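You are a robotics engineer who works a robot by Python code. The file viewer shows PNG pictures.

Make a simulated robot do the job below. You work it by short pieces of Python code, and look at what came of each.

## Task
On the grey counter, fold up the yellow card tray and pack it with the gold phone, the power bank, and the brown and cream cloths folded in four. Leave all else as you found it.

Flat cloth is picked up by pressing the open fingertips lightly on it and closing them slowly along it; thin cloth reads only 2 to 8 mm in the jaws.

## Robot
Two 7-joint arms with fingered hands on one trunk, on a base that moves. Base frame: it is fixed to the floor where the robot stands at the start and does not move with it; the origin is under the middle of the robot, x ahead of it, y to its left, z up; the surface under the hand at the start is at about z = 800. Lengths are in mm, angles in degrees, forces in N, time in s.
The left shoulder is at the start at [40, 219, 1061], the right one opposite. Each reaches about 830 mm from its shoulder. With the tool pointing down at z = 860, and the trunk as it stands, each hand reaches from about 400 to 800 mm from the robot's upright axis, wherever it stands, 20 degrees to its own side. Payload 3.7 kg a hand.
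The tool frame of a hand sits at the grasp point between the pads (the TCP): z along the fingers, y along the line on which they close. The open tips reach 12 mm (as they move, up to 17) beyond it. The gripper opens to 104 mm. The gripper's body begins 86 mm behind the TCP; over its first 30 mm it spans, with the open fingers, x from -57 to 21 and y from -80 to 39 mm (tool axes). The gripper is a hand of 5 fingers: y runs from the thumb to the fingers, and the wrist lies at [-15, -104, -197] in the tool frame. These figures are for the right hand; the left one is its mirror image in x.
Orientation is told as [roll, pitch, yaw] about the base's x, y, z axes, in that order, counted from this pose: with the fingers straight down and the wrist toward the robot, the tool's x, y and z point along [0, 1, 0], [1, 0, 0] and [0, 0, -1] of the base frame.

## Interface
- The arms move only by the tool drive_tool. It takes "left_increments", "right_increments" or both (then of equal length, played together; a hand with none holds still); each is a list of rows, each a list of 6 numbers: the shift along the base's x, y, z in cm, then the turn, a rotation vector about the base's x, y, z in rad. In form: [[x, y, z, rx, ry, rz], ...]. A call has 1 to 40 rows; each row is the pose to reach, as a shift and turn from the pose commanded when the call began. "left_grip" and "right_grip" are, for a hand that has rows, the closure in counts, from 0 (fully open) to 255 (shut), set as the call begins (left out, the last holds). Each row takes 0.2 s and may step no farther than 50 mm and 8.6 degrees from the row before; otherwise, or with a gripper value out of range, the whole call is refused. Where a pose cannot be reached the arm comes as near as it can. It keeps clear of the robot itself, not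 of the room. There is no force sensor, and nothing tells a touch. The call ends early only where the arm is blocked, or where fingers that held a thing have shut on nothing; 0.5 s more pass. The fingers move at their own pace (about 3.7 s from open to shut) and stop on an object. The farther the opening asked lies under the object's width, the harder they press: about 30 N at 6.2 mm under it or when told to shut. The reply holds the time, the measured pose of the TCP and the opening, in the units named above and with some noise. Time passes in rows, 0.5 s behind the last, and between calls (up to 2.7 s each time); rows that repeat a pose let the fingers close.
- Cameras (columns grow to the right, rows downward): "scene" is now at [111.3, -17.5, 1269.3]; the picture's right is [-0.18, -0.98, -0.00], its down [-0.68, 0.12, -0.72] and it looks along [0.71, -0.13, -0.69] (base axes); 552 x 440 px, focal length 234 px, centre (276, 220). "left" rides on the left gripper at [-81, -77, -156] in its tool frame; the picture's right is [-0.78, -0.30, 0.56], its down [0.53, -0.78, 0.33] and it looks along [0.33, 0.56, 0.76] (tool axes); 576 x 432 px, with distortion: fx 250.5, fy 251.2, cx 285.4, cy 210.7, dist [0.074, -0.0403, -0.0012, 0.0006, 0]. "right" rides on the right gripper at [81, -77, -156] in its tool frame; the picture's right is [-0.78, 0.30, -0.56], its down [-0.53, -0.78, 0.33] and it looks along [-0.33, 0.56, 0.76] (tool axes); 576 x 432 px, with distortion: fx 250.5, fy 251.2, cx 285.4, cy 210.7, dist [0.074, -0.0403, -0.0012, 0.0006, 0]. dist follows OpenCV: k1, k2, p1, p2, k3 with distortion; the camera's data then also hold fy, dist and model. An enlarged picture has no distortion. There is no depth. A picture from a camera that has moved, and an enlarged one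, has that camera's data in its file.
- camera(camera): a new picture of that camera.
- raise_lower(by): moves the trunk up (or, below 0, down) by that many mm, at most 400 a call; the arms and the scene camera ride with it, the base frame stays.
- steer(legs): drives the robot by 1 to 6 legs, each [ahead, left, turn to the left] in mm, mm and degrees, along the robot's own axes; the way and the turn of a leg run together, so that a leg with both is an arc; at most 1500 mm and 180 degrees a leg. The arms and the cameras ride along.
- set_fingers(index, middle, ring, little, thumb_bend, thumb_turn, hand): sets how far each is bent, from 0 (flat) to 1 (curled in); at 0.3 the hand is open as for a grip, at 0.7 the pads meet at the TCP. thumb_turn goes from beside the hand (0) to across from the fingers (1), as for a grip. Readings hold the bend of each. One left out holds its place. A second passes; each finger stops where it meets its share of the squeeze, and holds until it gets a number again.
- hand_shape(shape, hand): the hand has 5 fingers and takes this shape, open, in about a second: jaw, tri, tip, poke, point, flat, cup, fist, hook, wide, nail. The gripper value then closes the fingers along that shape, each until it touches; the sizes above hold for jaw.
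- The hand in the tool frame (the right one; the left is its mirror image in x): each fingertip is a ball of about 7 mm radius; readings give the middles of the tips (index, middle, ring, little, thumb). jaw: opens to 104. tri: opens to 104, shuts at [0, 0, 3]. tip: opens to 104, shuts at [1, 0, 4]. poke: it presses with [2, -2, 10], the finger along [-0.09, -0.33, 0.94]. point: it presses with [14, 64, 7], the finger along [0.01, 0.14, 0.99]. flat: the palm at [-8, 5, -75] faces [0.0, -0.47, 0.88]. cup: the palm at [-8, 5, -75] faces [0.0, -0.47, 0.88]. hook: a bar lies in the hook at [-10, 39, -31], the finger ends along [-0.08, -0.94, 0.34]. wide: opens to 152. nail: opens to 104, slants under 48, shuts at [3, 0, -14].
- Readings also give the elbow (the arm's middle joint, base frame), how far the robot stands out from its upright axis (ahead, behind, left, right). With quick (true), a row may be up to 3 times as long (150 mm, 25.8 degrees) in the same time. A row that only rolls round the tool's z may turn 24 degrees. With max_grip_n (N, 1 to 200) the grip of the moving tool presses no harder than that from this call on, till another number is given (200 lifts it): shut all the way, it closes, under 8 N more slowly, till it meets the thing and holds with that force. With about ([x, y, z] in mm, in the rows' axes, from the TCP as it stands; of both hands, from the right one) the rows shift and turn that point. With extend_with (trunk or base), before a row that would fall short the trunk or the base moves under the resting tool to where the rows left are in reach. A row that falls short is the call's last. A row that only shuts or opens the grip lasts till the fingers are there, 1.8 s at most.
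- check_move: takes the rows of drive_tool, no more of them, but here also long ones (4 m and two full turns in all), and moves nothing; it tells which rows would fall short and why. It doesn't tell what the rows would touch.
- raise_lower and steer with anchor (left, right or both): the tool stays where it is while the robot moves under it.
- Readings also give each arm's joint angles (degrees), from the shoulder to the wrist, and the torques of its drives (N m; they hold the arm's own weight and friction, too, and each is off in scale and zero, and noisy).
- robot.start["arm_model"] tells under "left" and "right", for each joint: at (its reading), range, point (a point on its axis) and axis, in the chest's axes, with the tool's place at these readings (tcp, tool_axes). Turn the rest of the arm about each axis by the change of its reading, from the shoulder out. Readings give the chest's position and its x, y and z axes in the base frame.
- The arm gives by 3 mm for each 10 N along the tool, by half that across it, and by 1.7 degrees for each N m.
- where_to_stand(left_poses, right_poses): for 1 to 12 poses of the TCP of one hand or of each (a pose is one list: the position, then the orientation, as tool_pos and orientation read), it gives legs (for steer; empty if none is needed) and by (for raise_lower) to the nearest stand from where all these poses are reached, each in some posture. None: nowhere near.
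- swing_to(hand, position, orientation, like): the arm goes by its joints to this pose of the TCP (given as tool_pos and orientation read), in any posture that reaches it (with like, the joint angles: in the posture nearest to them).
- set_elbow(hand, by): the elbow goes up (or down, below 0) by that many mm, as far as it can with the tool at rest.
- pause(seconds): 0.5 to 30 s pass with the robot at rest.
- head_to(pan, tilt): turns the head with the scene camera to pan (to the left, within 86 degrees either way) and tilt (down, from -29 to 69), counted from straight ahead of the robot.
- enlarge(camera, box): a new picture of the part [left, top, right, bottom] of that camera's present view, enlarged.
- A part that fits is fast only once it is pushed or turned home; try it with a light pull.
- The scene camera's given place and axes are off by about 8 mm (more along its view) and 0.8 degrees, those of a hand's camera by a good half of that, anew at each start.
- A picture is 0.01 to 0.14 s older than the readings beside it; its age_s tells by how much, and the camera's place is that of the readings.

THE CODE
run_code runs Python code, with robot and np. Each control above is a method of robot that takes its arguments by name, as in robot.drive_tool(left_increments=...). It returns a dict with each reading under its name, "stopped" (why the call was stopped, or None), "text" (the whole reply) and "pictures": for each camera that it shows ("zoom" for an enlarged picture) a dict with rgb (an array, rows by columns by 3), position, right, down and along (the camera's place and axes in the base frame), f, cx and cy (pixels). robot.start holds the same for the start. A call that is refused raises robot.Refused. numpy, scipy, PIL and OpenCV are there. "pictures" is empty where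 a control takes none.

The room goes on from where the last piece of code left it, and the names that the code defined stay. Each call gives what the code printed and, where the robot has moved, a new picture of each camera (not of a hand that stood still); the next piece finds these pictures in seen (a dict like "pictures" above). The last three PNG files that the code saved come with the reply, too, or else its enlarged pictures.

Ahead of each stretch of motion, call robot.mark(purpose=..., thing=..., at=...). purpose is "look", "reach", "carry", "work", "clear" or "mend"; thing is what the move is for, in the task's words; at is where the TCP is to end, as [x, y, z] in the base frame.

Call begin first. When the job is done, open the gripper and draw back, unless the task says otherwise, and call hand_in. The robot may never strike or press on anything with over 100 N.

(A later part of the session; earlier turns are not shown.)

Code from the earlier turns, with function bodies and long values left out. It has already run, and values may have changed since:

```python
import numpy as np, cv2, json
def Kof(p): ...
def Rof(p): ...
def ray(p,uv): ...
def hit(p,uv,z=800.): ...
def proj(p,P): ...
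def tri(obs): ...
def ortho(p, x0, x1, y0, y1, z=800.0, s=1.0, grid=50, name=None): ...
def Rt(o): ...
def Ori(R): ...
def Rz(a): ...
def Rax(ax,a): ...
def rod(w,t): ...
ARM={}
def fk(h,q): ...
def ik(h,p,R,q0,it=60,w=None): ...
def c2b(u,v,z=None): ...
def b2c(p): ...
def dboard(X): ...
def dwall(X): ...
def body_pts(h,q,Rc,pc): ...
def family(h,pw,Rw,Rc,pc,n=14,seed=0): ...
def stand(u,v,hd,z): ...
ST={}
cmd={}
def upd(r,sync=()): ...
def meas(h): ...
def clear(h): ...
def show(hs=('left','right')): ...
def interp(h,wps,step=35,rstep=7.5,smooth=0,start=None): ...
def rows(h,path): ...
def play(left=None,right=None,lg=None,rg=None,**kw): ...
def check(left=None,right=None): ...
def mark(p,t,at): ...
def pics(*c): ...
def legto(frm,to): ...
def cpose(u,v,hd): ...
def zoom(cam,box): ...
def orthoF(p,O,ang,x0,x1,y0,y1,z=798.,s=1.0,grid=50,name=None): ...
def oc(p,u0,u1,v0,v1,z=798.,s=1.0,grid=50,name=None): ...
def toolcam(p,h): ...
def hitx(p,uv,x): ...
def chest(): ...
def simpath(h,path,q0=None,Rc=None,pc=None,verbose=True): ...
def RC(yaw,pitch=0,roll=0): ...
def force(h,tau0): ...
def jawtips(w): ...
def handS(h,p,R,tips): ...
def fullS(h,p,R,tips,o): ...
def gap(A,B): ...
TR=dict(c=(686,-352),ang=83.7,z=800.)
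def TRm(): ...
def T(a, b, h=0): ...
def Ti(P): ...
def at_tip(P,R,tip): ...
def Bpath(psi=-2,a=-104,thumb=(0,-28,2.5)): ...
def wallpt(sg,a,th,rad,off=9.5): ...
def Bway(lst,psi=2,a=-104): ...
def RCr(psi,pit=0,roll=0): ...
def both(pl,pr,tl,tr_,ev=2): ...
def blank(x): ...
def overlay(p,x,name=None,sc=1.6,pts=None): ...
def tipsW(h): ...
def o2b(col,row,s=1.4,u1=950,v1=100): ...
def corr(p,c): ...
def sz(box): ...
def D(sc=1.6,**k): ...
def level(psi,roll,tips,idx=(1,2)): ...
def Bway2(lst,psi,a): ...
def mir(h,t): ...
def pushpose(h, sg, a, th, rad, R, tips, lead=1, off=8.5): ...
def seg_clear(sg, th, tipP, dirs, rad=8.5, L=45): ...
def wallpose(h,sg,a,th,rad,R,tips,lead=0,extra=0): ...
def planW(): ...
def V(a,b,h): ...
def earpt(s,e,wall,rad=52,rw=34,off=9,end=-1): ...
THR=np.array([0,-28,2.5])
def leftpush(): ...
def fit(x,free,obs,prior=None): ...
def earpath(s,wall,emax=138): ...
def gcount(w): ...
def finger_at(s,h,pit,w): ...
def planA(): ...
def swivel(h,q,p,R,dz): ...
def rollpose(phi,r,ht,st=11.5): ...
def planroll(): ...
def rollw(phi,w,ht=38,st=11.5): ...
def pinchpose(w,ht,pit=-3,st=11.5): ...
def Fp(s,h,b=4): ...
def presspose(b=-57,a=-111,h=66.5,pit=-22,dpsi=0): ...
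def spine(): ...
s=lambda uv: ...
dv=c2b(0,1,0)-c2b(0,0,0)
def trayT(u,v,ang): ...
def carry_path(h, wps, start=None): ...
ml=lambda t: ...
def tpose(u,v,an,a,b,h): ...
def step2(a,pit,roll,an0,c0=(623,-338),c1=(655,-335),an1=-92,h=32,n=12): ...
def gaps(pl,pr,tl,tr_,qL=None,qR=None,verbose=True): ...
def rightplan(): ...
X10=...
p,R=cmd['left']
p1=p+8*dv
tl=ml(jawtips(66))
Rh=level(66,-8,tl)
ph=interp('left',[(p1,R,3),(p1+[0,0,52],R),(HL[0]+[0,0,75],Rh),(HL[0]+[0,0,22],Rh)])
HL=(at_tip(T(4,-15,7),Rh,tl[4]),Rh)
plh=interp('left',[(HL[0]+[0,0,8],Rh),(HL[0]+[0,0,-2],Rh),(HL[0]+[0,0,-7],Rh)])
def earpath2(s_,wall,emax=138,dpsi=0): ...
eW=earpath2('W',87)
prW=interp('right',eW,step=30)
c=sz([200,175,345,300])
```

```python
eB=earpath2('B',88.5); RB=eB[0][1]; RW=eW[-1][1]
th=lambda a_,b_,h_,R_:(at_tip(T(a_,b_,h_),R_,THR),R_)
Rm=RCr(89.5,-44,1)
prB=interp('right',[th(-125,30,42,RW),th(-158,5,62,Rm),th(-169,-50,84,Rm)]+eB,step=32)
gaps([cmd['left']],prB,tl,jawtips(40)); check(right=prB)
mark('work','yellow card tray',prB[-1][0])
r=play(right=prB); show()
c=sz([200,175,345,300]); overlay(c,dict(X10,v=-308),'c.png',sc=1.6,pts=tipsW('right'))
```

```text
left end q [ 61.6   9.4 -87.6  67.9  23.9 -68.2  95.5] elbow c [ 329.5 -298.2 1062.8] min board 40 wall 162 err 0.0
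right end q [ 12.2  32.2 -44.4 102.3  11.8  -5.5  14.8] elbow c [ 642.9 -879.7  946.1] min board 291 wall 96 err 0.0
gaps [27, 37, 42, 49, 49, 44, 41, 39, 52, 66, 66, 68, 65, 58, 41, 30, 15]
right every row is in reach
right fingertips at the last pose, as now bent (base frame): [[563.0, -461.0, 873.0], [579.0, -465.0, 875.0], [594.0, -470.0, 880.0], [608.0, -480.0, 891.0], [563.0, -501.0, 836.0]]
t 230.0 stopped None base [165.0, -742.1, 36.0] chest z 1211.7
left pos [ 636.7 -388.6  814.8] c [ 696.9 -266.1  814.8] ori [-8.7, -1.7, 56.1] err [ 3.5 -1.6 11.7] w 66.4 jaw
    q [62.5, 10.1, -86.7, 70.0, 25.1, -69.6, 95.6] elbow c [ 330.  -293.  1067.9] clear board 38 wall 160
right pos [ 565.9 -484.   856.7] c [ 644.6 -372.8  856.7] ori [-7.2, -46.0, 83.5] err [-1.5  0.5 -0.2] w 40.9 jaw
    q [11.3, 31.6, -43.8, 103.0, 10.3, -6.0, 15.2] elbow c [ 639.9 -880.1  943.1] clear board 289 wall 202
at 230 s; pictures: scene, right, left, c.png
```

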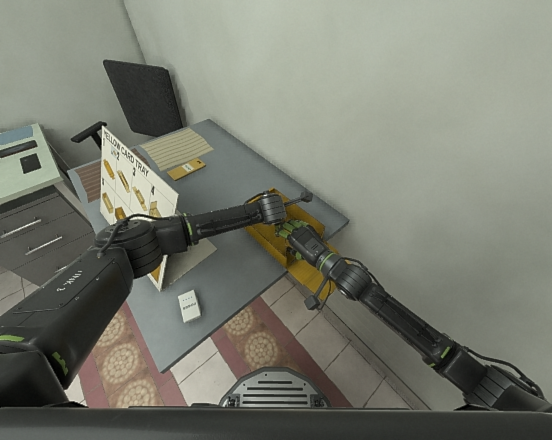

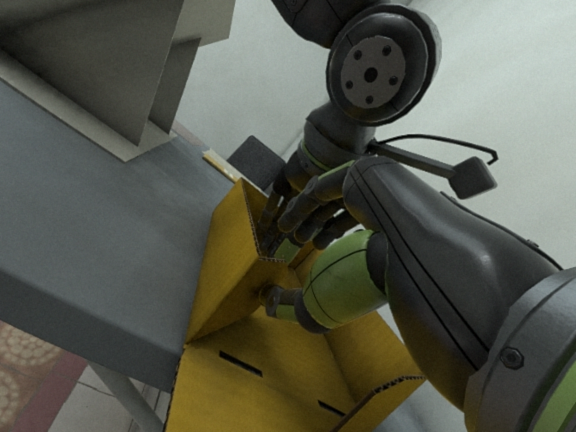

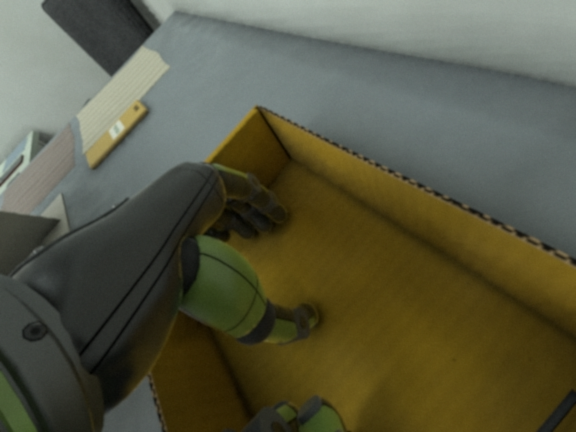

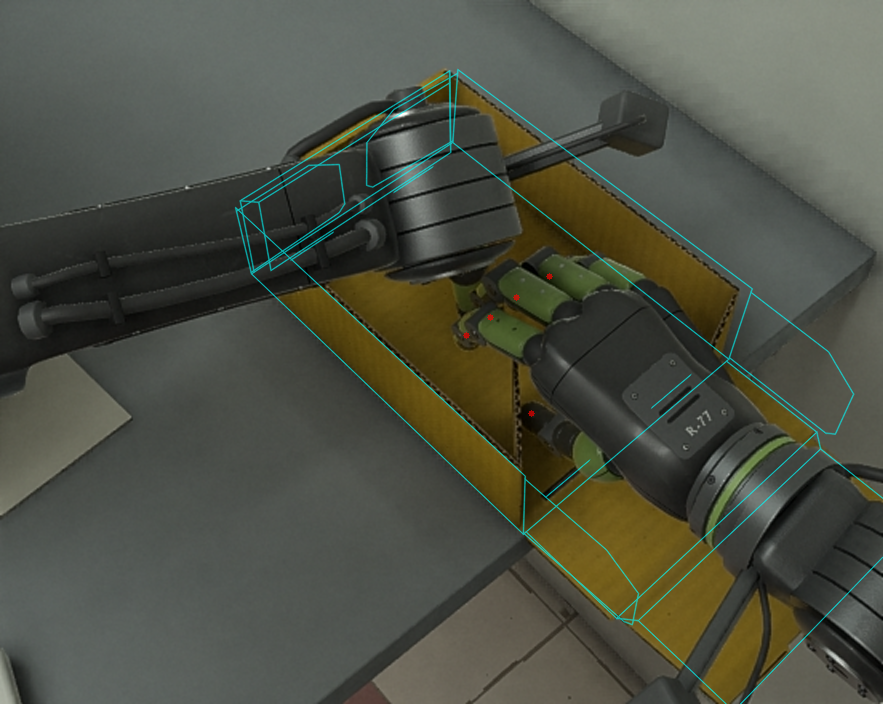

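```python
RP=planroll()
def planA2(): return [finger_at(*a,68) for a in[(158,-40,-56),(120,-55,-58),(64,-48,-58),(35,-14,-58),(33,19,-58),(27,42,-58),(14,62,-59)]]+[RP[0][:2]]
A_=planA2()
out=[th(-128,-30,42,RB),th(-175,-8,52,RCr(89,-48,-2)),finger_at(125,75,-52,68),finger_at(160,25,-55,68)]
prA=interp('right',out+A_[:3],step=36)
qL,qR=gaps([cmd['left']],prA,tl,jawtips(68)); check(right=prA)
print(np.round([[*Ti(pp+RR@jawtips(68)[4]),*Ti(pp+RR@jawtips(68)[1])] for pp,RR in prA]))
prA2=interp('right',A_[3:]+[RP[1][:2]],step=25,start=prA[-1]); gaps([cmd['left']],prA2,tl,jawtips(68),qL,qR)
print([(round(x[2]),round(x[3])) for x in RP])
```

```text
left end q [ 61.6   9.6 -87.6  68.3  23.9 -68.3  95.7] elbow c [ 329.7 -297.4 1062.9] min board 39 wall 162 err 0.0
right end q [  0.6  33.4 -40.3  65.5   5.9  50.6  21.3] elbow c [ 611.5 -923.6  940.6] min board 309 wall 146 err 0.0
gaps [25, 38, 47, 59, 83, 110, 137, 165, 193, 222, 242, 264, 250, 233, 205, 177]
right every row is in reach
right fingertips at the last pose, as now bent (base frame): [[583.0, -612.0, 740.0], [600.0, -615.0, 740.0], [615.0, -621.0, 742.0], [629.0, -633.0, 750.0], [584.0, -642.0, 693.0]]
[[-116.  -35.   29.  -57.  -30.   88.]
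 [-138.  -29.   32.  -79.  -23.   91.]
 [-161.  -18.   37. -103.  -11.   97.]
 [-184.   -8.   42. -128.    1.  103.]
 [-212.   -5.   34. -156.    5.   96.]
 [-239.   -2.   26. -185.    8.   89.]
 [-267.    1.   18. -213.   12.   82.]
 [-294.    4.   11. -242.   15.   75.]
 [-310.    4.  -16. -259.   15.   50.]
 [-326.    4.  -42. -277.   15.   25.]
 [-324.    4.  -75. -276.   15.   -7.]
 [-323.    4. -108. -275.   15.  -40.]
 [-302.    4. -116. -256.   15.  -47.]
 [-282.    4. -125. -237.   15.  -55.]
 [-254.    4. -121. -209.   15.  -51.]
 [-226.    4. -118. -181.   15.  -48.]]
left end q [ 61.6   9.6 -87.6  68.3  23.9 -68.3  95.7] elbow c [ 329.7 -297.4 1062.9] min board 39 wall 162 err 0.0
right end q [ 13.6  41.6 -43.6 104.6  12.3  -5.2  27.2] elbow c [ 675.1 -909.8  976.5] min board 343 wall 146 err 0.0
gaps [159, 143, 141, 140, 120, 96, 76, 55, 34, 32, 31, 26]
[(71, -59), (67, -44), (59, -27), (50, -13), (39, -1), (29, 5), (21, 9), (15, 10)]
at 230 s; pictures: scene
```

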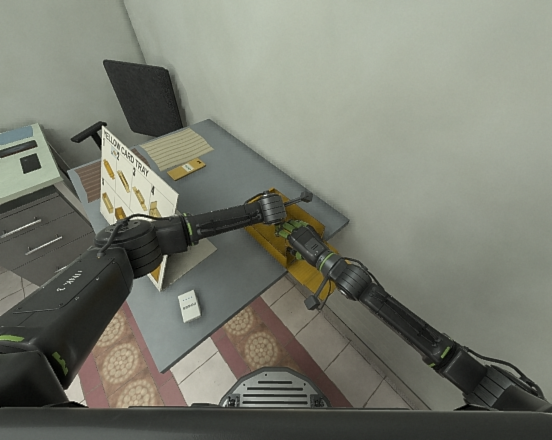

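```python
mark('reach','yellow card tray',prA[-1][0])
prA=interp('right',out+A_[:3],step=36,smooth=0)
r=play(right=prA,rg=gcount(68)); show()
c=sz([200,175,345,300]); overlay(c,dict(X10,v=-308,eNB=72,eNW=72),'c.png',sc=1.6,pts=tipsW('right'))
```

```text
t 233.7 stopped None base [165.0, -742.1, 36.0] chest z 1211.8
left pos [ 633.4 -388.5  814.9] c [ 693.6 -266.6  814.9] ori [-8.2, -1.7, 55.7] err [ 0.2 -1.5 11.8] w 62.8 jaw
    q [62.5, 10.4, -86.9, 70.3, 25.2, -69.7, 95.0] elbow c [ 328.8 -291.9 1068. ] clear board 38 wall 163
right pos [ 585.9 -629.8  718.5] c [ 690.9 -512.5  718.5] ori [0.4, -58.3, 78.0] err [-1.4  0.9  0.2] w 68.9 jaw
    q [0.1, 33.0, -39.5, 65.8, 5.4, 50.6, 21.4] elbow c [ 608.5 -923.4  938.9] clear board 475 wall 150
at 234 s; pictures: scene, right, left, c.png
```

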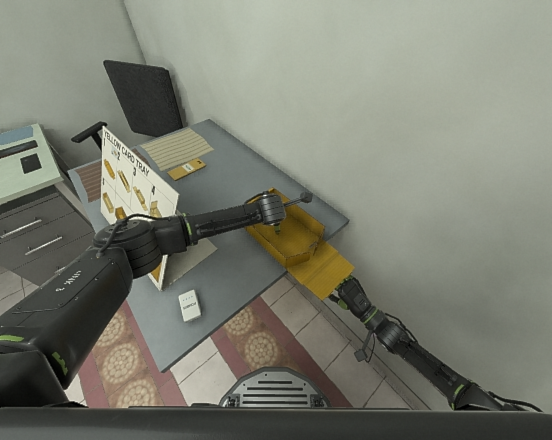

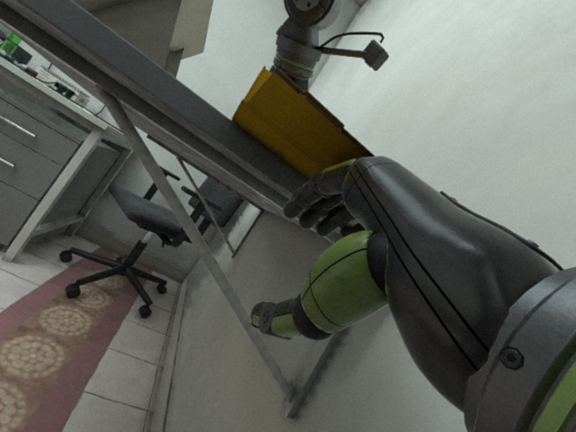

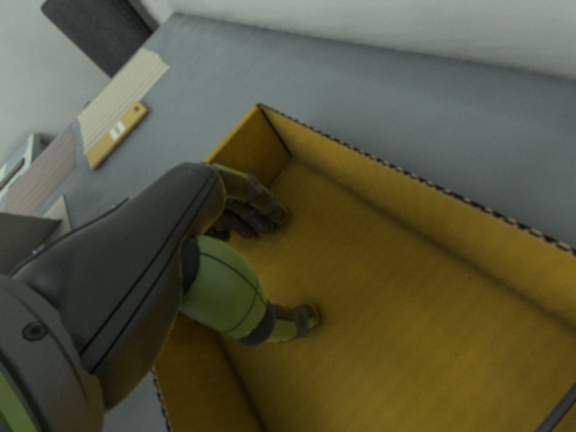

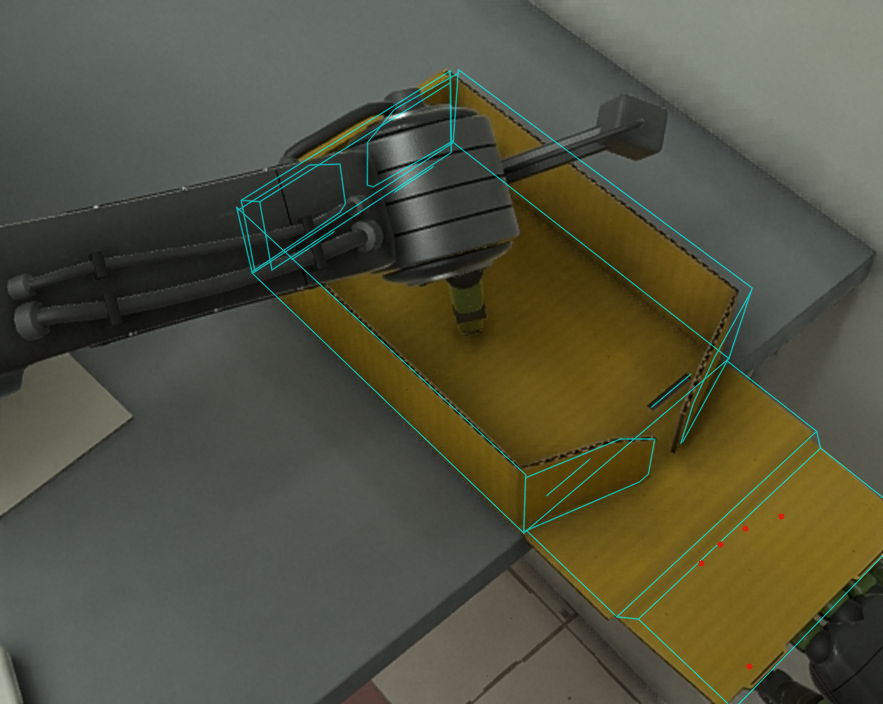

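```python
prA2=interp('right',A_[3:],step=25)
mark('work','yellow card tray',prA2[-1][0])
r=play(right=prA2); show()
c=sz([200,175,345,300]); overlay(c,dict(X10,v=-308,eNB=88,eNW=88,N=90,N1=25,N2=25),'c.png',sc=1.6,pts=tipsW('right'))
print(np.round([Ti(t) for t in tipsW('right')],1))
```

```text
STOPPED stopped in row 7 (left hand): the arm was blocked; the commanded pose is now the measured one
t: 235.4
left_tool_pos: [640.9, -379.0, 838.6]
left_orientation: [-9.0, 1.3, 55.4]
left_width: 73.1
left_shape: jaw
left_bend: [0.45, 0.45, 0.44, 0.44, 0.4, 0.98]
left_fingertips: [[-5.9, 39.5, 4.4], [10.5, 39.5, 4.0], [26.5, 41.0, -0.2], [42.5, 41.4, -11.8], [-0.8, -43.5, 3.5]]
left_joint angles: [64.8, 11.5, -83.7, 70.8, 30.5, -70.5, 90.5]
left_joint torques: [7.33, -4.35, 2.05, 2.95, -0.06, 0.16, -0.15]
left_elbow: [269.9, -339.2, 1080.1]
right_tool_pos: [596.4, -592.1, 805.5]
right_orientation: [2.5, -59.2, 75.6]
right_width: 72.5
right_shape: jaw
right_bend: [0.44, 0.37, 0.44, 0.44, 0.43,
t 235.4 stopped stopped in row 7 (left hand): the arm was blocked; the commanded pose is now the measured one base [165.2, -741.7, 36.0] chest z 1211.5
left pos [ 640.9 -379.   838.6] c [ 699.2 -255.9  838.6] ori [-9.0, 1.3, 55.4] err [ 7.7  8.  35.5] w 73.1 jaw
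    q [64.8, 11.5, -83.7, 70.8, 30.5, -70.5, 90.5] elbow c [ 327.2 -284.3 1080.1] clear board 26 wall 156
right pos [ 596.4 -592.1  805.5] c [ 694.3 -473.5  805.5] ori [2.5, -59.2, 75.6] err [0. 0. 0.] w 72.5 jaw
    q [-1.7, 38.4, -35.8, 87.7, 8.2, 33.6, 23.1] elbow c [ 622.7 -945.3  955.9] clear board 423 wall 149
[[-141.4    0.9   39. ]
 [-138.5   16.4   48.1]
 [-145.2   33.5   42.4]
 [-155.9   49.7   49.5]
 [-185.4    4.1  -30.8]]
at 236 s; pictures: scene, right, left, c.png
```

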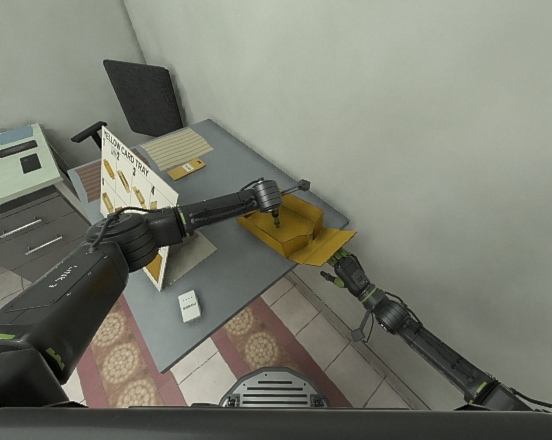

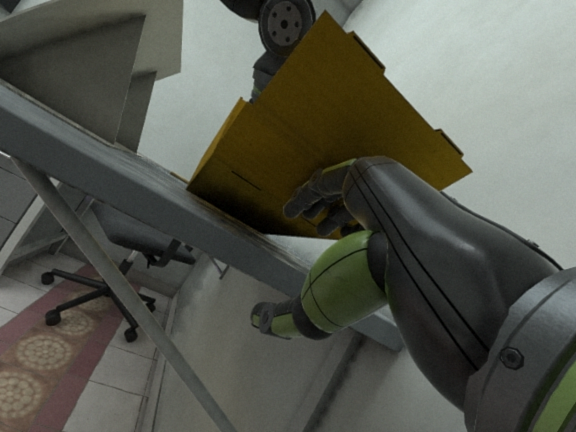

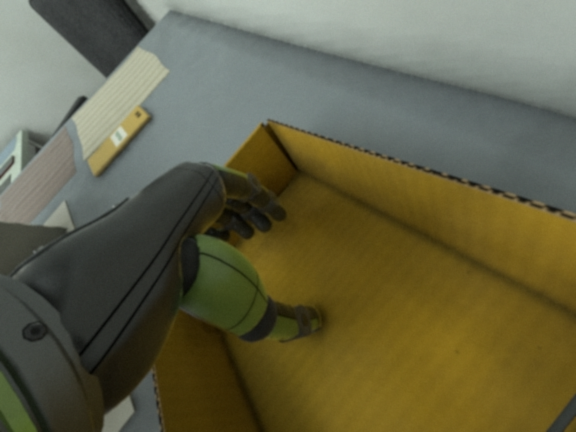

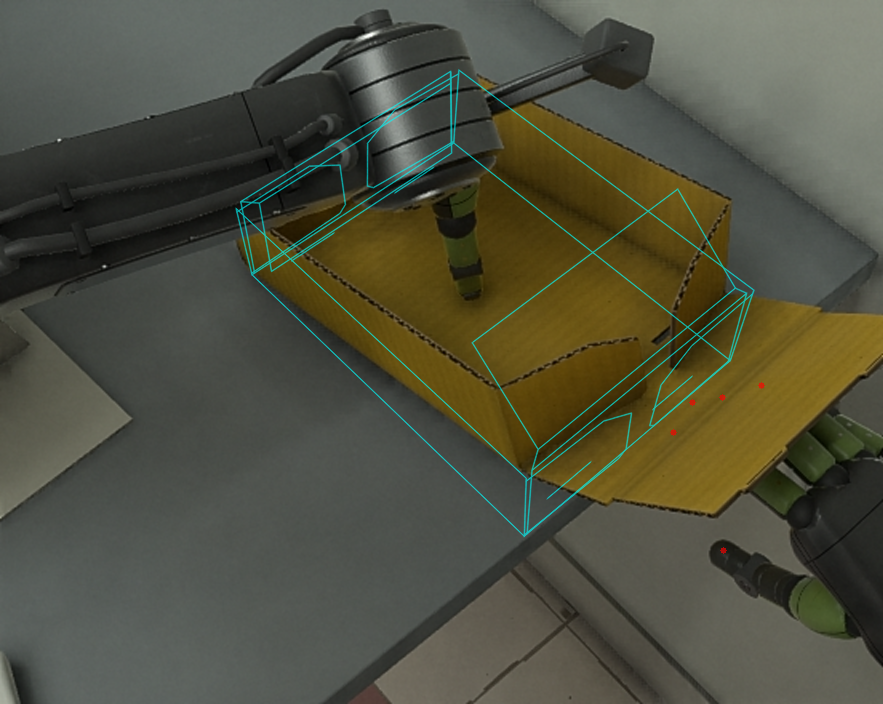

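```python
upd(r,('left','right'))
Rr_=pics('right')[0]; L=pics('left')[0]
c=sz([235,185,365,290]); overlay(c,None,'c.png')
a=zoom('left',[205,105,335,200]); overlay(a,None,'a.png')
b=zoom('right',[170,5,480,245]); overlay(b,None,'b.png')
print(r['text'][:300]); print(ST['right_fingertips'],ST['right_joint torques'],ST['left_joint torques'])
```

```text
t: 235.4
left_tool_pos: [640.9, -379.0, 838.6]
left_orientation: [-9.0, 1.3, 55.4]
left_width: 73.1
left_shape: jaw
left_bend: [0.45, 0.45, 0.44, 0.44, 0.4, 0.98]
left_fingertips: [[-5.9, 39.5, 4.4], [10.5, 39.5, 4.0], [26.5, 41.0, -0.2], [42.5, 41.4, -11.8], [-0.8, -43.5, 3.5]]
left_joint angles: [
[[5.4, 40.6, 4.9], [-9.9, 50.3, 2.7], [-27.2, 42.4, -0.1], [-43.4, 43.5, -13.0], [0.0, -41.8, 2.8]] [8.48, 4.53, 4.38, 8.72, 0.25, 1.68, 0.1] [7.33, -4.35, 2.05, 2.95, -0.06, 0.16, -0.15]
at 236 s; pictures: c.png, a.png, b.png
```

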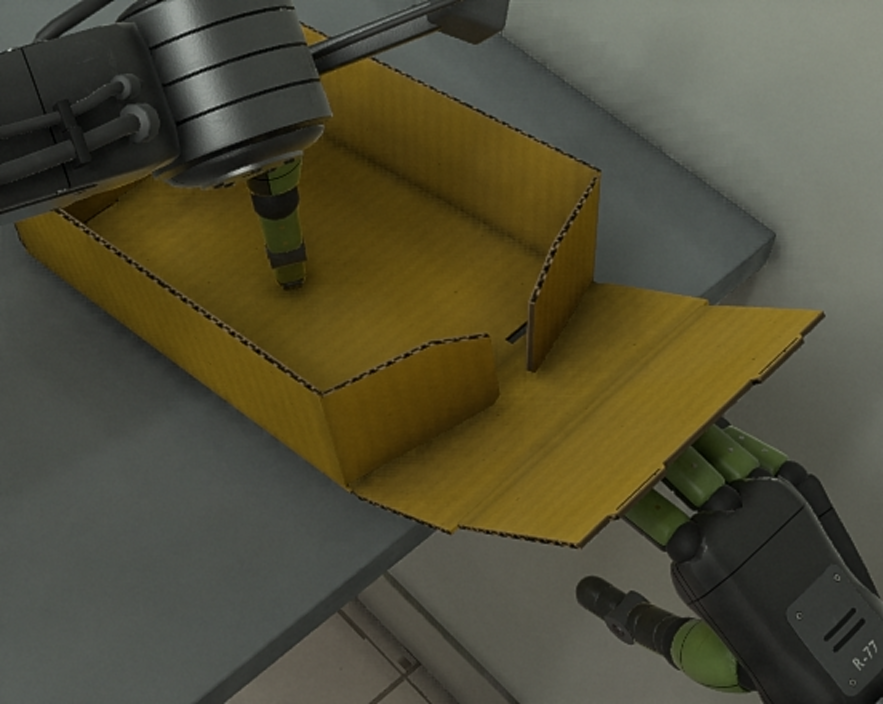

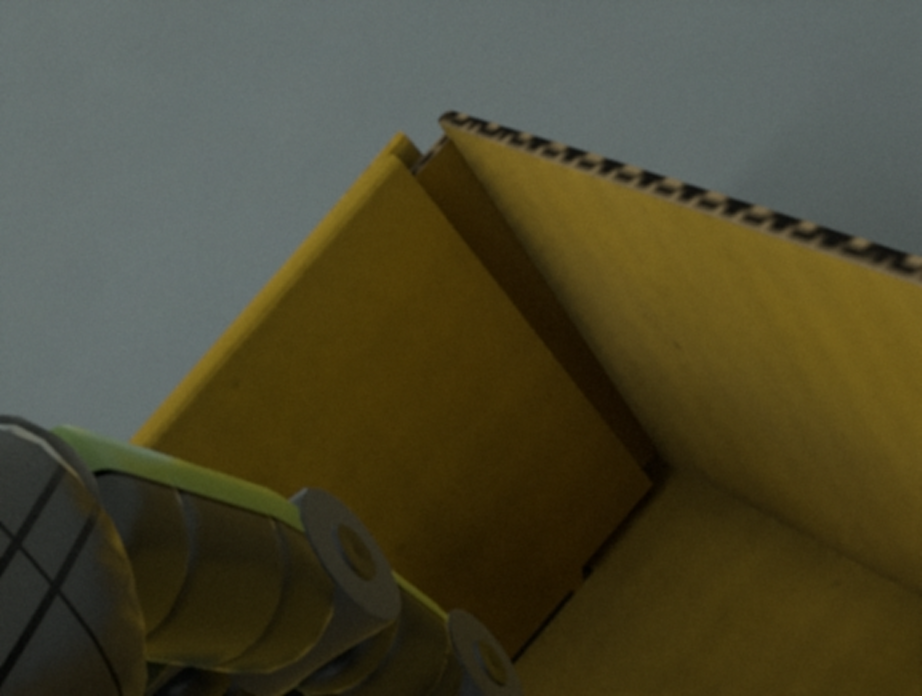

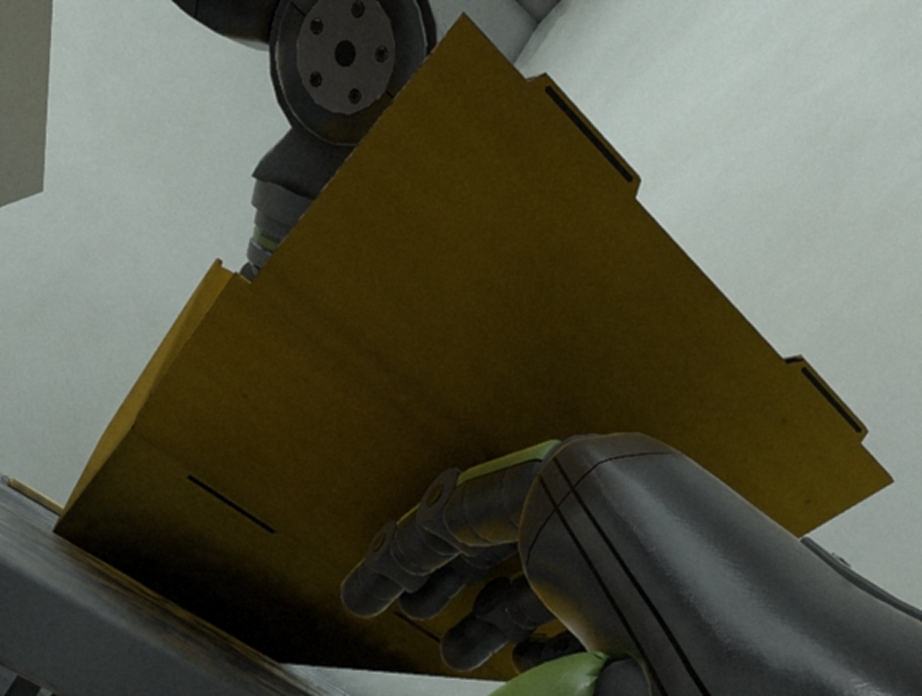

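```python
X11=dict(X10,v=-300,z=820,pitch=10,roll=0,N=20,N1=0,N2=0,eNB=72,eNW=72,B=85,W=85)
X11=fit(X11,['u','v','z','ang','pitch','roll','N','B','W','eNB','eNW','N2'],[(c,D(cNB=(347,488),cNW=(594,282),wNB=(323,392),wNW=(599,173),eNB2=(490,336),eNW2=(532,301),eNW3=(531,370),eNB3=(498,398),oNB=(452,532),oNW=(706,300),iNB=(581,545),iNW=(823,313),cFB=(24,251))),(b,D(cFB=(55,531),oNB=(234,276),iNB=(463,12),iNW=(893,482),wNB=(217,260)))])
overlay(c,X11,'c.png'); overlay(b,X11,'b.png')
```

```text
{'u': 693.9, 'v': -298.4, 'z': 823.2, 'ang': 89.7, 'pitch': 12.5, 'roll': -0.1, 'N': 20.1, 'B': 86.5, 'W': 86.2, 'eNB': 73.3, 'eNW': 73.4, 'N2': 12.5} res [1.5 2.7 2.4 1.4 4.  1.5 0.9 2.3 1.2 1.2 0.4 0.7 1.1 0.7 2.3 2.5 0.6 2.3]
at 236 s; pictures: c.png, b.png
```

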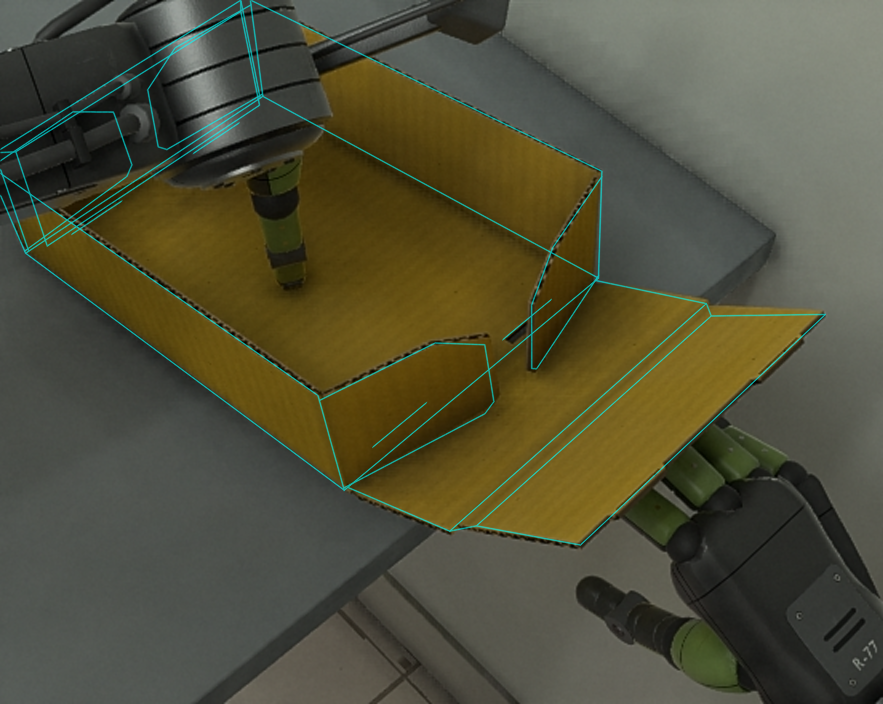

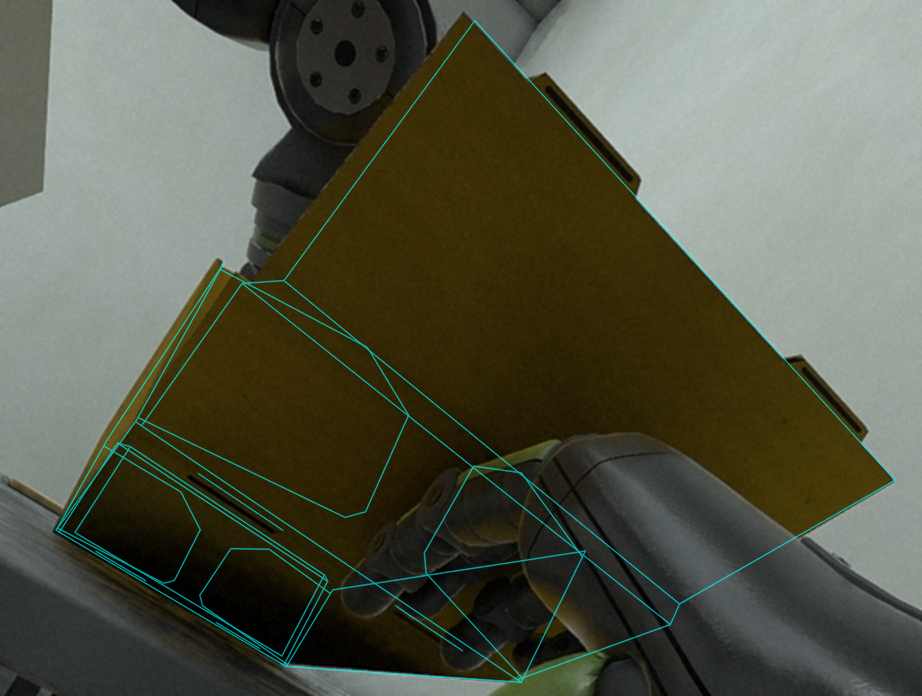

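```python
TR.update(c=(693,-301),ang=89.5)
Rc,pc=chest(); tO=ml(jawtips(104)); tO[3]=[43,57,-19]
mid=np.array([18.5,58,0.])
def trial(psi,pit,roll,s0=36):
    R=RCr(psi,pit,roll); low=min((tO[:4]-mid)@R.T@[0,0,1])
    P=[(at_tip(T(-117-s_,0,h_-low),R,mid),R) for s_,h_ in((s0,80),(s0,14),(-20,7),(-60,7))]
    pl=interp('left',[(cmd['left'][0]+[0,0,50],cmd['left'][1])]+P)
    q=np.array(ST['left_joint angles']); me=0; mb=mw=mg=1e9
    for p,R_ in pl:
        q,e=ik('left',Rc.T@(p-pc),Rc.T@R_,q); X,rad,PP=body_pts('left',q,Rc,pc); me=max(me,e); mb=min(mb,np.min(dboard(X)-rad)); mw=min(mw,np.min(dwall(X)-rad))
        mg=min(mg,np.min(np.minimum(q-ARM['left']['rng'][:,0],ARM['left']['rng'][:,1]-q)))
    print((psi,pit,roll),'err %.1f board %.0f wall %.0f margin %.0f'%(me,mb,mw,mg),q.round()); return pl
for x in [(66,0,-8),(75,0,-12),(85,0,-15),(75,10,-12),(85,10,-20),(-60,0,8),(-70,0,8),(-80,0,8),(-80,8,0),(-90,8,0)]:
    pl=trial(*x); 
    print('   ',robot.check_move(left_increments=rows('left',pl[:40]))['text'].split('\n')[0][:200])
```

```text
(66, 0, -8) err 0.0 board 25 wall 155 margin 11 [ 60.   0. -93.  82.  22. -86. 110.]
    every row is in reach
(75, 0, -12) err 0.0 board 25 wall 155 margin 9 [ 58.  -2. -92.  79.  20. -89. 118.]
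    every row is in reach
(85, 0, -15) err 0.0 board 25 wall 139 margin 6 [ 57.  -6. -90.  74.  19. -92. 126.]
    every row is in reach
(75, 10, -12) err 0.0 board 25 wall 151 margin 13 [ 59.   1. -86.  80.  29. -85. 111.]
    every row is in reach
(85, 10, -20) err 0.0 board 25 wall 155 margin 12 [ 56.   2. -85.  82.  23. -86. 124.]
    every row is in reach
(-60, 0, 8) err 0.0 board -30 wall 155 margin 35 [ 68.  17. -90.  60. 110. -54. -81.]
    every row is in reach
(-70, 0, 8) err 0.0 board -21 wall 155 margin 34 [ 67.  11. -86.  47. 113. -65. -96.]
    every row is in reach
(-80, 0, 8) err 0.1 board -0 wall 155 margin 24 [  68.    1.  -84.   28.  114.  -76. -113.]
    every row is in reach
(-80, 8, 0) err 0.0 board 9 wall 155 margin 15 [  71.   -7.  -84.   17.  105.  -82. -107.]
    every row is in reach
(-90, 8, 0) err 27.3 board 5 wall 155 margin 2 [  72.   -2.  -89.   30.  109.  -82. -109.]
    left hand would fall short: row 27, 28, 29 (row 27: joint 4 at its end (1 is at the shoulder); short by 5.0 mm and 0.0 degrees; the last pose is in reach with the trunk moved by -100.0 mm; with extend
at 236 s; pictures: scene
```

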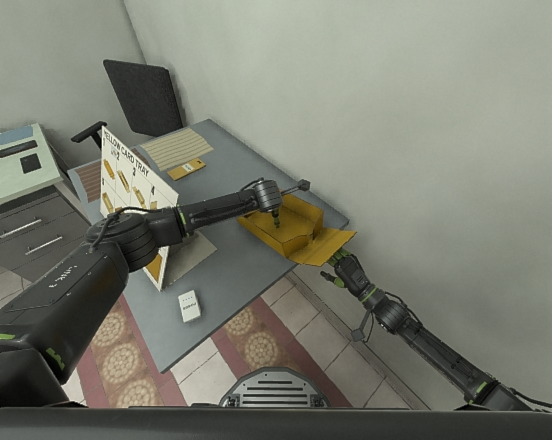

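```python
RCc=RCr(76,4,-12)
def postpose(s_,h_,b_=0,R=None):
    R=RCc if R is None else R; low=min((tO[:4]-mid)@R.T@[0,0,1]); return at_tip(T(-117-s_,b_,h_-low),R,mid),R
prd=interp('right',[finger_at(30,15,-58,68),finger_at(38,-18,-58,68),finger_at(52,-44,-58,68)],step=22)
pL,RL=cmd['left']
pld=[(pL,RL),(pL,RL)]+interp('left',[(pL+[0,0,48],RL),postpose(36,80)],step=35,smooth=0)
gaps(pld,prd,tO,jawtips(68))
print(np.round([Ti(pld[-1][0]+RCc@t) for t in tO],1))
mark('mend','yellow card tray',pld[-1][0])
r=play(left=pld,right=prd,lg=0)
r=upd(robot.set_fingers(thumb_turn=0,thumb_bend=0.15,hand='left')); show()
print(ST['left_fingertips'],ST['left_bend']); print(np.round([Ti(t) for t in tipsW('left')],1))
c=sz([215,175,365,300]); overlay(c,dict(X10,u=693,v=-302,eNB=73,eNW=73,B=86,W=86),'c.png',pts=tipsW('left'))
```

```text
left end q [  60.4  -11.6  -86.4   85.5   25.5 -104.7  120.8] elbow c [ 408.5 -383.2 1061.4] min board 25 wall 152 err 0.0
right end q [  2.4  32.4 -40.4  65.4   4.7  49.1  22.5] elbow c [ 615.6 -911.7  938.3] min board 428 wall 141 err 0.0
gaps [124, 125, 141, 165, 154, 147, 131, 115, 102, 90, 84, 88]
[[-158.    24.2   84. ]
 [-154.2    8.1   80. ]
 [-149.    -8.1   80.4]
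 [-146.2  -27.1   95.9]
 [-271.6  -11.1   91.9]]
t 240.6 stopped None base [165.0, -742.1, 36.0] chest z 1212.5
left pos [ 588.  -636.9  884.4] c [ 694.2 -519.1  884.4] ori [-12.0, 2.3, 64.7] err [-1.1 -4.7 -4.8] w 123.2 fingers
    q [62.2, -12.2, -89.8, 85.3, 26.9, -104.1, 123.9] elbow c [ 412.1 -384.2 1069.8] clear board 106 wall 155
right pos [ 591.  -615.9  725.2] c [ 693.3 -497.9  725.2] ori [-0.5, -57.3, 79.7] err [-2.4 -2.3  2.9] w 69.2 jaw
    q [1.7, 33.4, -40.4, 67.7, 4.5, 47.4, 22.4] elbow c [ 614.9 -919.3  942.2] clear board 464 wall 144
[[-6.6, 58.1, 3.2], [10.9, 58.8, 4.3], [26.4, 59.3, -0.4], [42.9, 57.1, -19.0], [-52.8, -70.0, -14.5]] [0.3, 0.3, 0.3, 0.31, 0.17, 0.64]
[[-163.6   24.3   81.3]
 [-159.     8.1   76.6]
 [-154.4   -7.4   77.9]
 [-151.1  -27.2   92.8]
 [-296.9   33.2  113.3]]
at 241 s; pictures: scene, right, left, c.png
```

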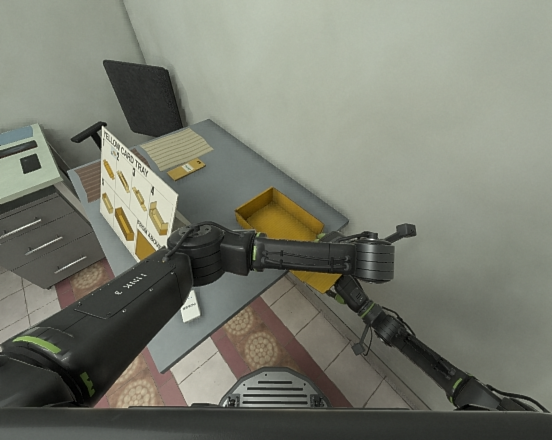

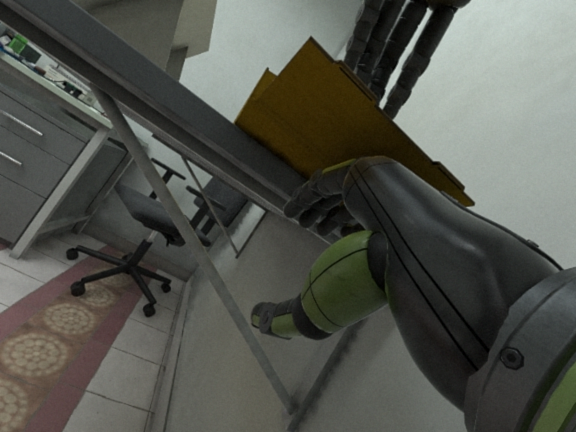

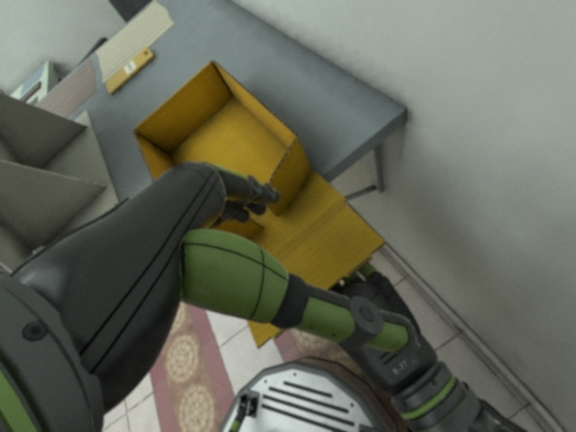

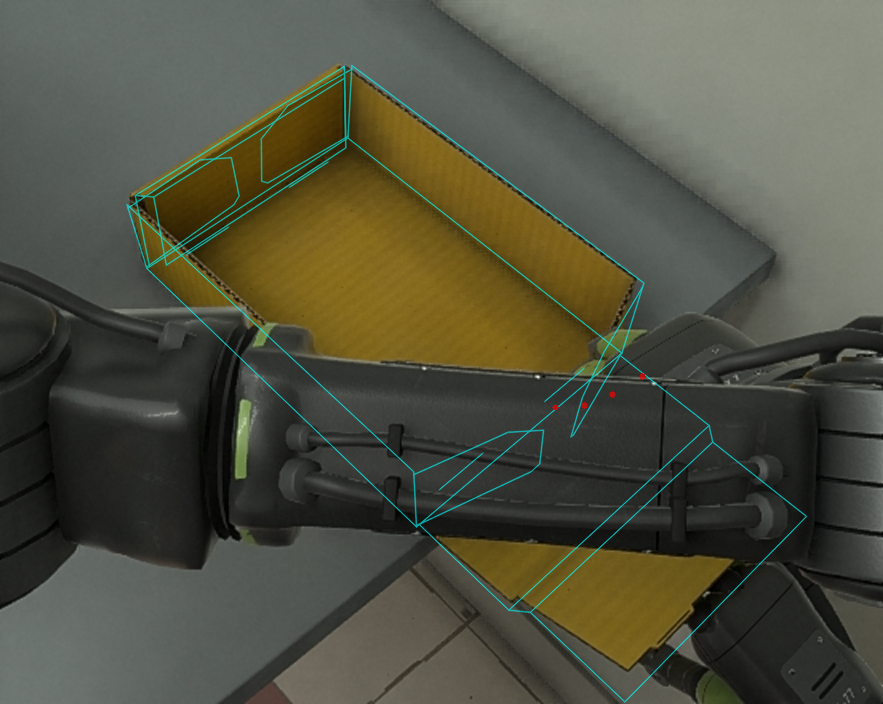

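```python
upd(r,('left','right'))
x=robot.camera(camera='left'); print([k for k in x.keys()]); print(x['text'][:800])
L=x['pictures']['left']; overlay(L,dict(X10,u=693,v=-300,eNB=73,eNW=73,B=86,W=86,N=8),'a.png',pts=tipsW('left'))
a=zoom('left',[190,130,350,270]); overlay(a,None,'b.png')
```

```text
['stopped', 'text', 'taken', 'pictures']
taken
at 241 s; pictures: a.png, b.png
```

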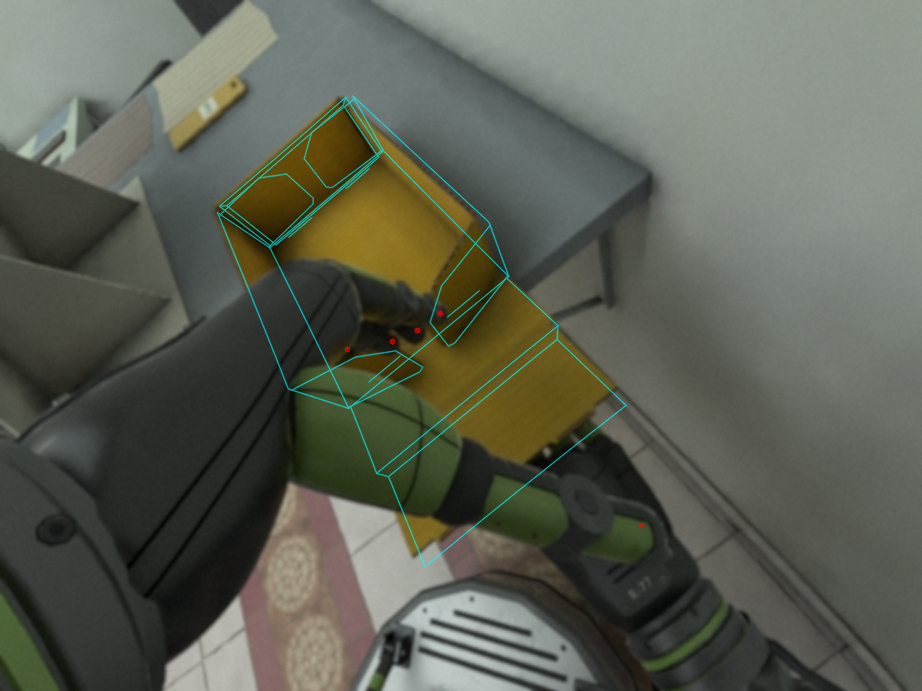

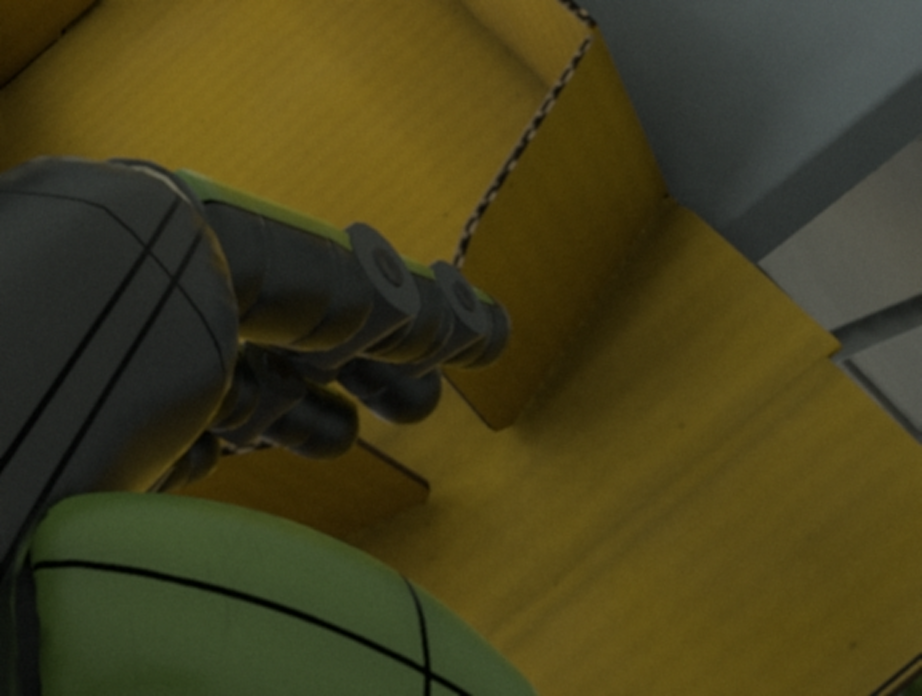

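```python
mark('mend','yellow card tray',cmd['left'][0])
r=upd(robot.set_fingers(thumb_turn=0,thumb_bend=0.3,hand='left')); print(r['text'][:700]); print(np.round([Ti(t) for t in tipsW('left')],1))
X12=dict(X10,u=690,v=-298,eNB=73,eNW=73,B=86,W=86,N=15)
X12=fit(X12,['u','v','ang','N','eNB','eNW','W'],[(a,D(cNW=(667,196),wNW=(594,28),eNW3=(497,430),eNB3=(429,486),oNW=(841,347))),(L,D(wFW=(340,98),wFB=(217,209),iNW=(614,389),iNB=(413,557)))])
overlay(a,X12,'b.png')
```

```text
t: 241.9
left_tool_pos: [588.0, -636.9, 884.4]
left_orientation: [-12.0, 2.3, 64.7]
left_width: 134.2
left_shape: fingers
left_bend: [0.3, 0.3, 0.3, 0.3, 0.3, 0.17]
left_fingertips: [[-6.6, 58.1, 3.2], [10.9, 58.8, 4.3], [26.4, 59.3, -0.4], [43.3, 56.3, -19.0], [-101.5, -39.5, -56.7]]
left_joint angles: [62.2, -12.2, -89.8, 85.3, 26.9, -104.1, 123.9]
left_joint torques: [10.54, -5.9, 6.02, 3.2, -1.13, -0.03, -0.12]
left_elbow: [335.2, -452.9, 1069.8]
right_tool_pos: [591.0, -615.9, 725.2]
right_orientation: [-0.5, -57.3, 79.7]
right_width: 69.2
right_shape: jaw
right_bend: [0.44, 0.44, 0.44, 0.44, 0.42, 0.99]
right_fingertips: [[5.4, 40.6, 4.9], [-11.4, 40.3, 4.8], [-27.2, 42.4, -0.1], [-43.
[[-163.6   24.3   81.3]
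 [-159.     8.1   76.6]
 [-154.4   -7.4   77.9]
 [-151.7  -27.8   92.7]
 [-274.9   78.9  163.5]]
{'u': 691.8, 'v': -293.6, 'ang': 89.6, 'N': 10.7, 'eNB': 69.9, 'eNW': 73.1, 'W': 91.9} res [3.1 3.4 2.4 2.8 4.2 2.6 3.  1.  1.5]
at 242 s; pictures: scene, left, b.png
```

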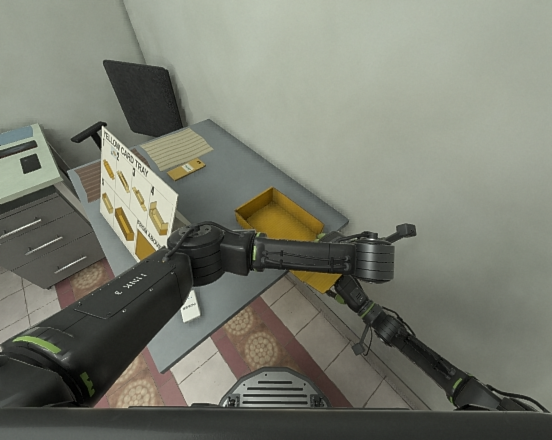

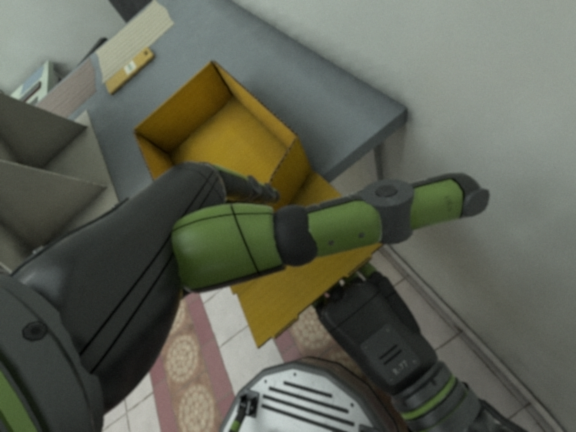

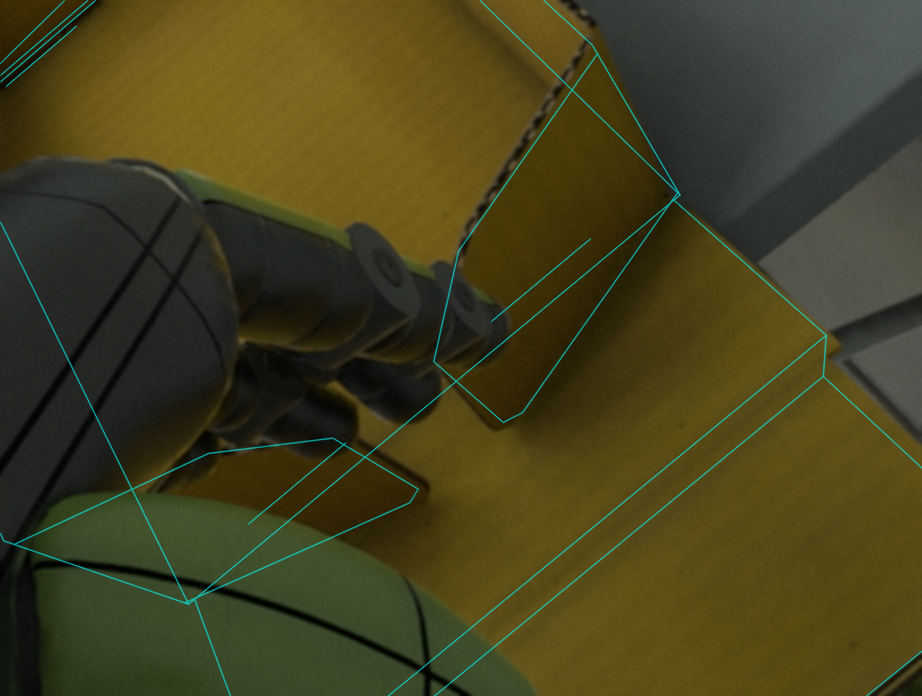

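```python
X12=fit(X12,['u','v','z','ang','N','eNB','eNW','W'],[(a,D(cNW=(667,196),wNW=(594,28),eNW3=(497,430),eNB3=(429,486),oNW=(841,347))),(L,D(wFW=(340,98),wFB=(217,209),iNW=(614,389),iNB=(413,557)))])
X13=fit(dict(X12,z=803),['u','v','ang','N','eNB','eNW','W'],[(a,D(cNW=(667,196),wNW=(594,28),eNW3=(497,430),eNB3=(429,486),oNW=(841,347))),(L,D(wFW=(340,98),wFB=(217,209),iNW=(614,389),iNB=(413,557)))])
tA=np.array(ST['left_fingertips'])
THS=[(np.array([-15,-50,-98.])*(1-t)+tA[4]*t,r_) for t,r_ in((0,22),(.2,20),(.4,13),(.6,11),(.8,10),(1,8))]+[(np.array([8,5,-75.]),8),(np.array([15,-30,-100.]),25)]
def maxflap(p,R):
    best=90
    for c_,r_ in THS:
        a_,b_,h_=Ti(p+R@c_); s_=-117-a_; rad=np.hypot(s_,h_)
        if abs(b_)<76+r_ and rad<136+r_: best=min(best,np.degrees(np.arctan2(h_,s_)-np.arcsin(min(1,(r_+2)/rad))))
    return round(best)
for Rq in [(76,4,-12),(80,10,-12),(84,14,-14),(80,18,-14)]:
    R_=RCr(*Rq); print(Rq,[maxflap(*postpose(s_,10,0,R_)) for s_ in(-15,-25,-35,-50,-70)],np.round([Ti(postpose(-25,10,0,R_)[0]+R_@t) for t in tA[[0,3]]]).tolist())
    pl=interp('left',[postpose(44,22,0,R_),postpose(-25,8,0,R_),postpose(-70,8,0,R_)]); simpath('left',pl)
```

```text
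{'u': 691.9, 'v': -294.1, 'z': 800.0, 'ang': 89.5, 'N': 10.7, 'eNB': 69.9, 'eNW': 73.1, 'W': 92.1} res [3.2 3.2 2.3 2.9 4.1 2.3 3.2 1.3 1. ]
{'u': 692.4, 'v': -295.9, 'ang': 89.4, 'N': 10.7, 'eNB': 69.8, 'eNW': 73.5, 'W': 93.0} res [3.8 2.8 2.2 3.3 3.7 2.2 4.4 2.4 0.6]
(76, 4, -12) [41, 44, 47, 52, 60] [[-98.0, 24.0, 15.0], [-86.0, -28.0, 26.0]]
left end q [ 60.7   0.1 -91.3  78.4  26.5 -85.6 117. ] elbow c [ 367.9 -335.3 1058. ] min board 73 wall 151 err 0.0
(80, 10, -12) [48, 52, 55, 61, 70] [[-97.0, 25.0, 15.0], [-86.0, -28.0, 26.0]]
left end q [ 60.2   0.2 -86.3  76.4  30.8 -85.5 114.7] elbow c [ 366.7 -335.  1056.7] min board 73 wall 141 err 0.0
(84, 14, -14) [54, 58, 61, 67, 75] [[-95.0, 25.0, 16.0], [-86.0, -28.0, 25.0]]
left end q [ 59.3   1.2 -83.   76.6  32.2 -84.8 115.9] elbow c [ 361.5 -332.5 1053.1] min board 72 wall 140 err 0.0
(80, 18, -14) [58, 58, 62, 68, 76] [[-97.0, 25.0, 16.0], [-83.0, -27.0, 25.0]]
left end q [ 59.4   4.  -81.   78.   36.6 -81.8 109.3] elbow c [ 351.  -321.3 1054.1] min board 70 wall 147 err 0.0
at 242 s; pictures: none, as the robot has not moved
```

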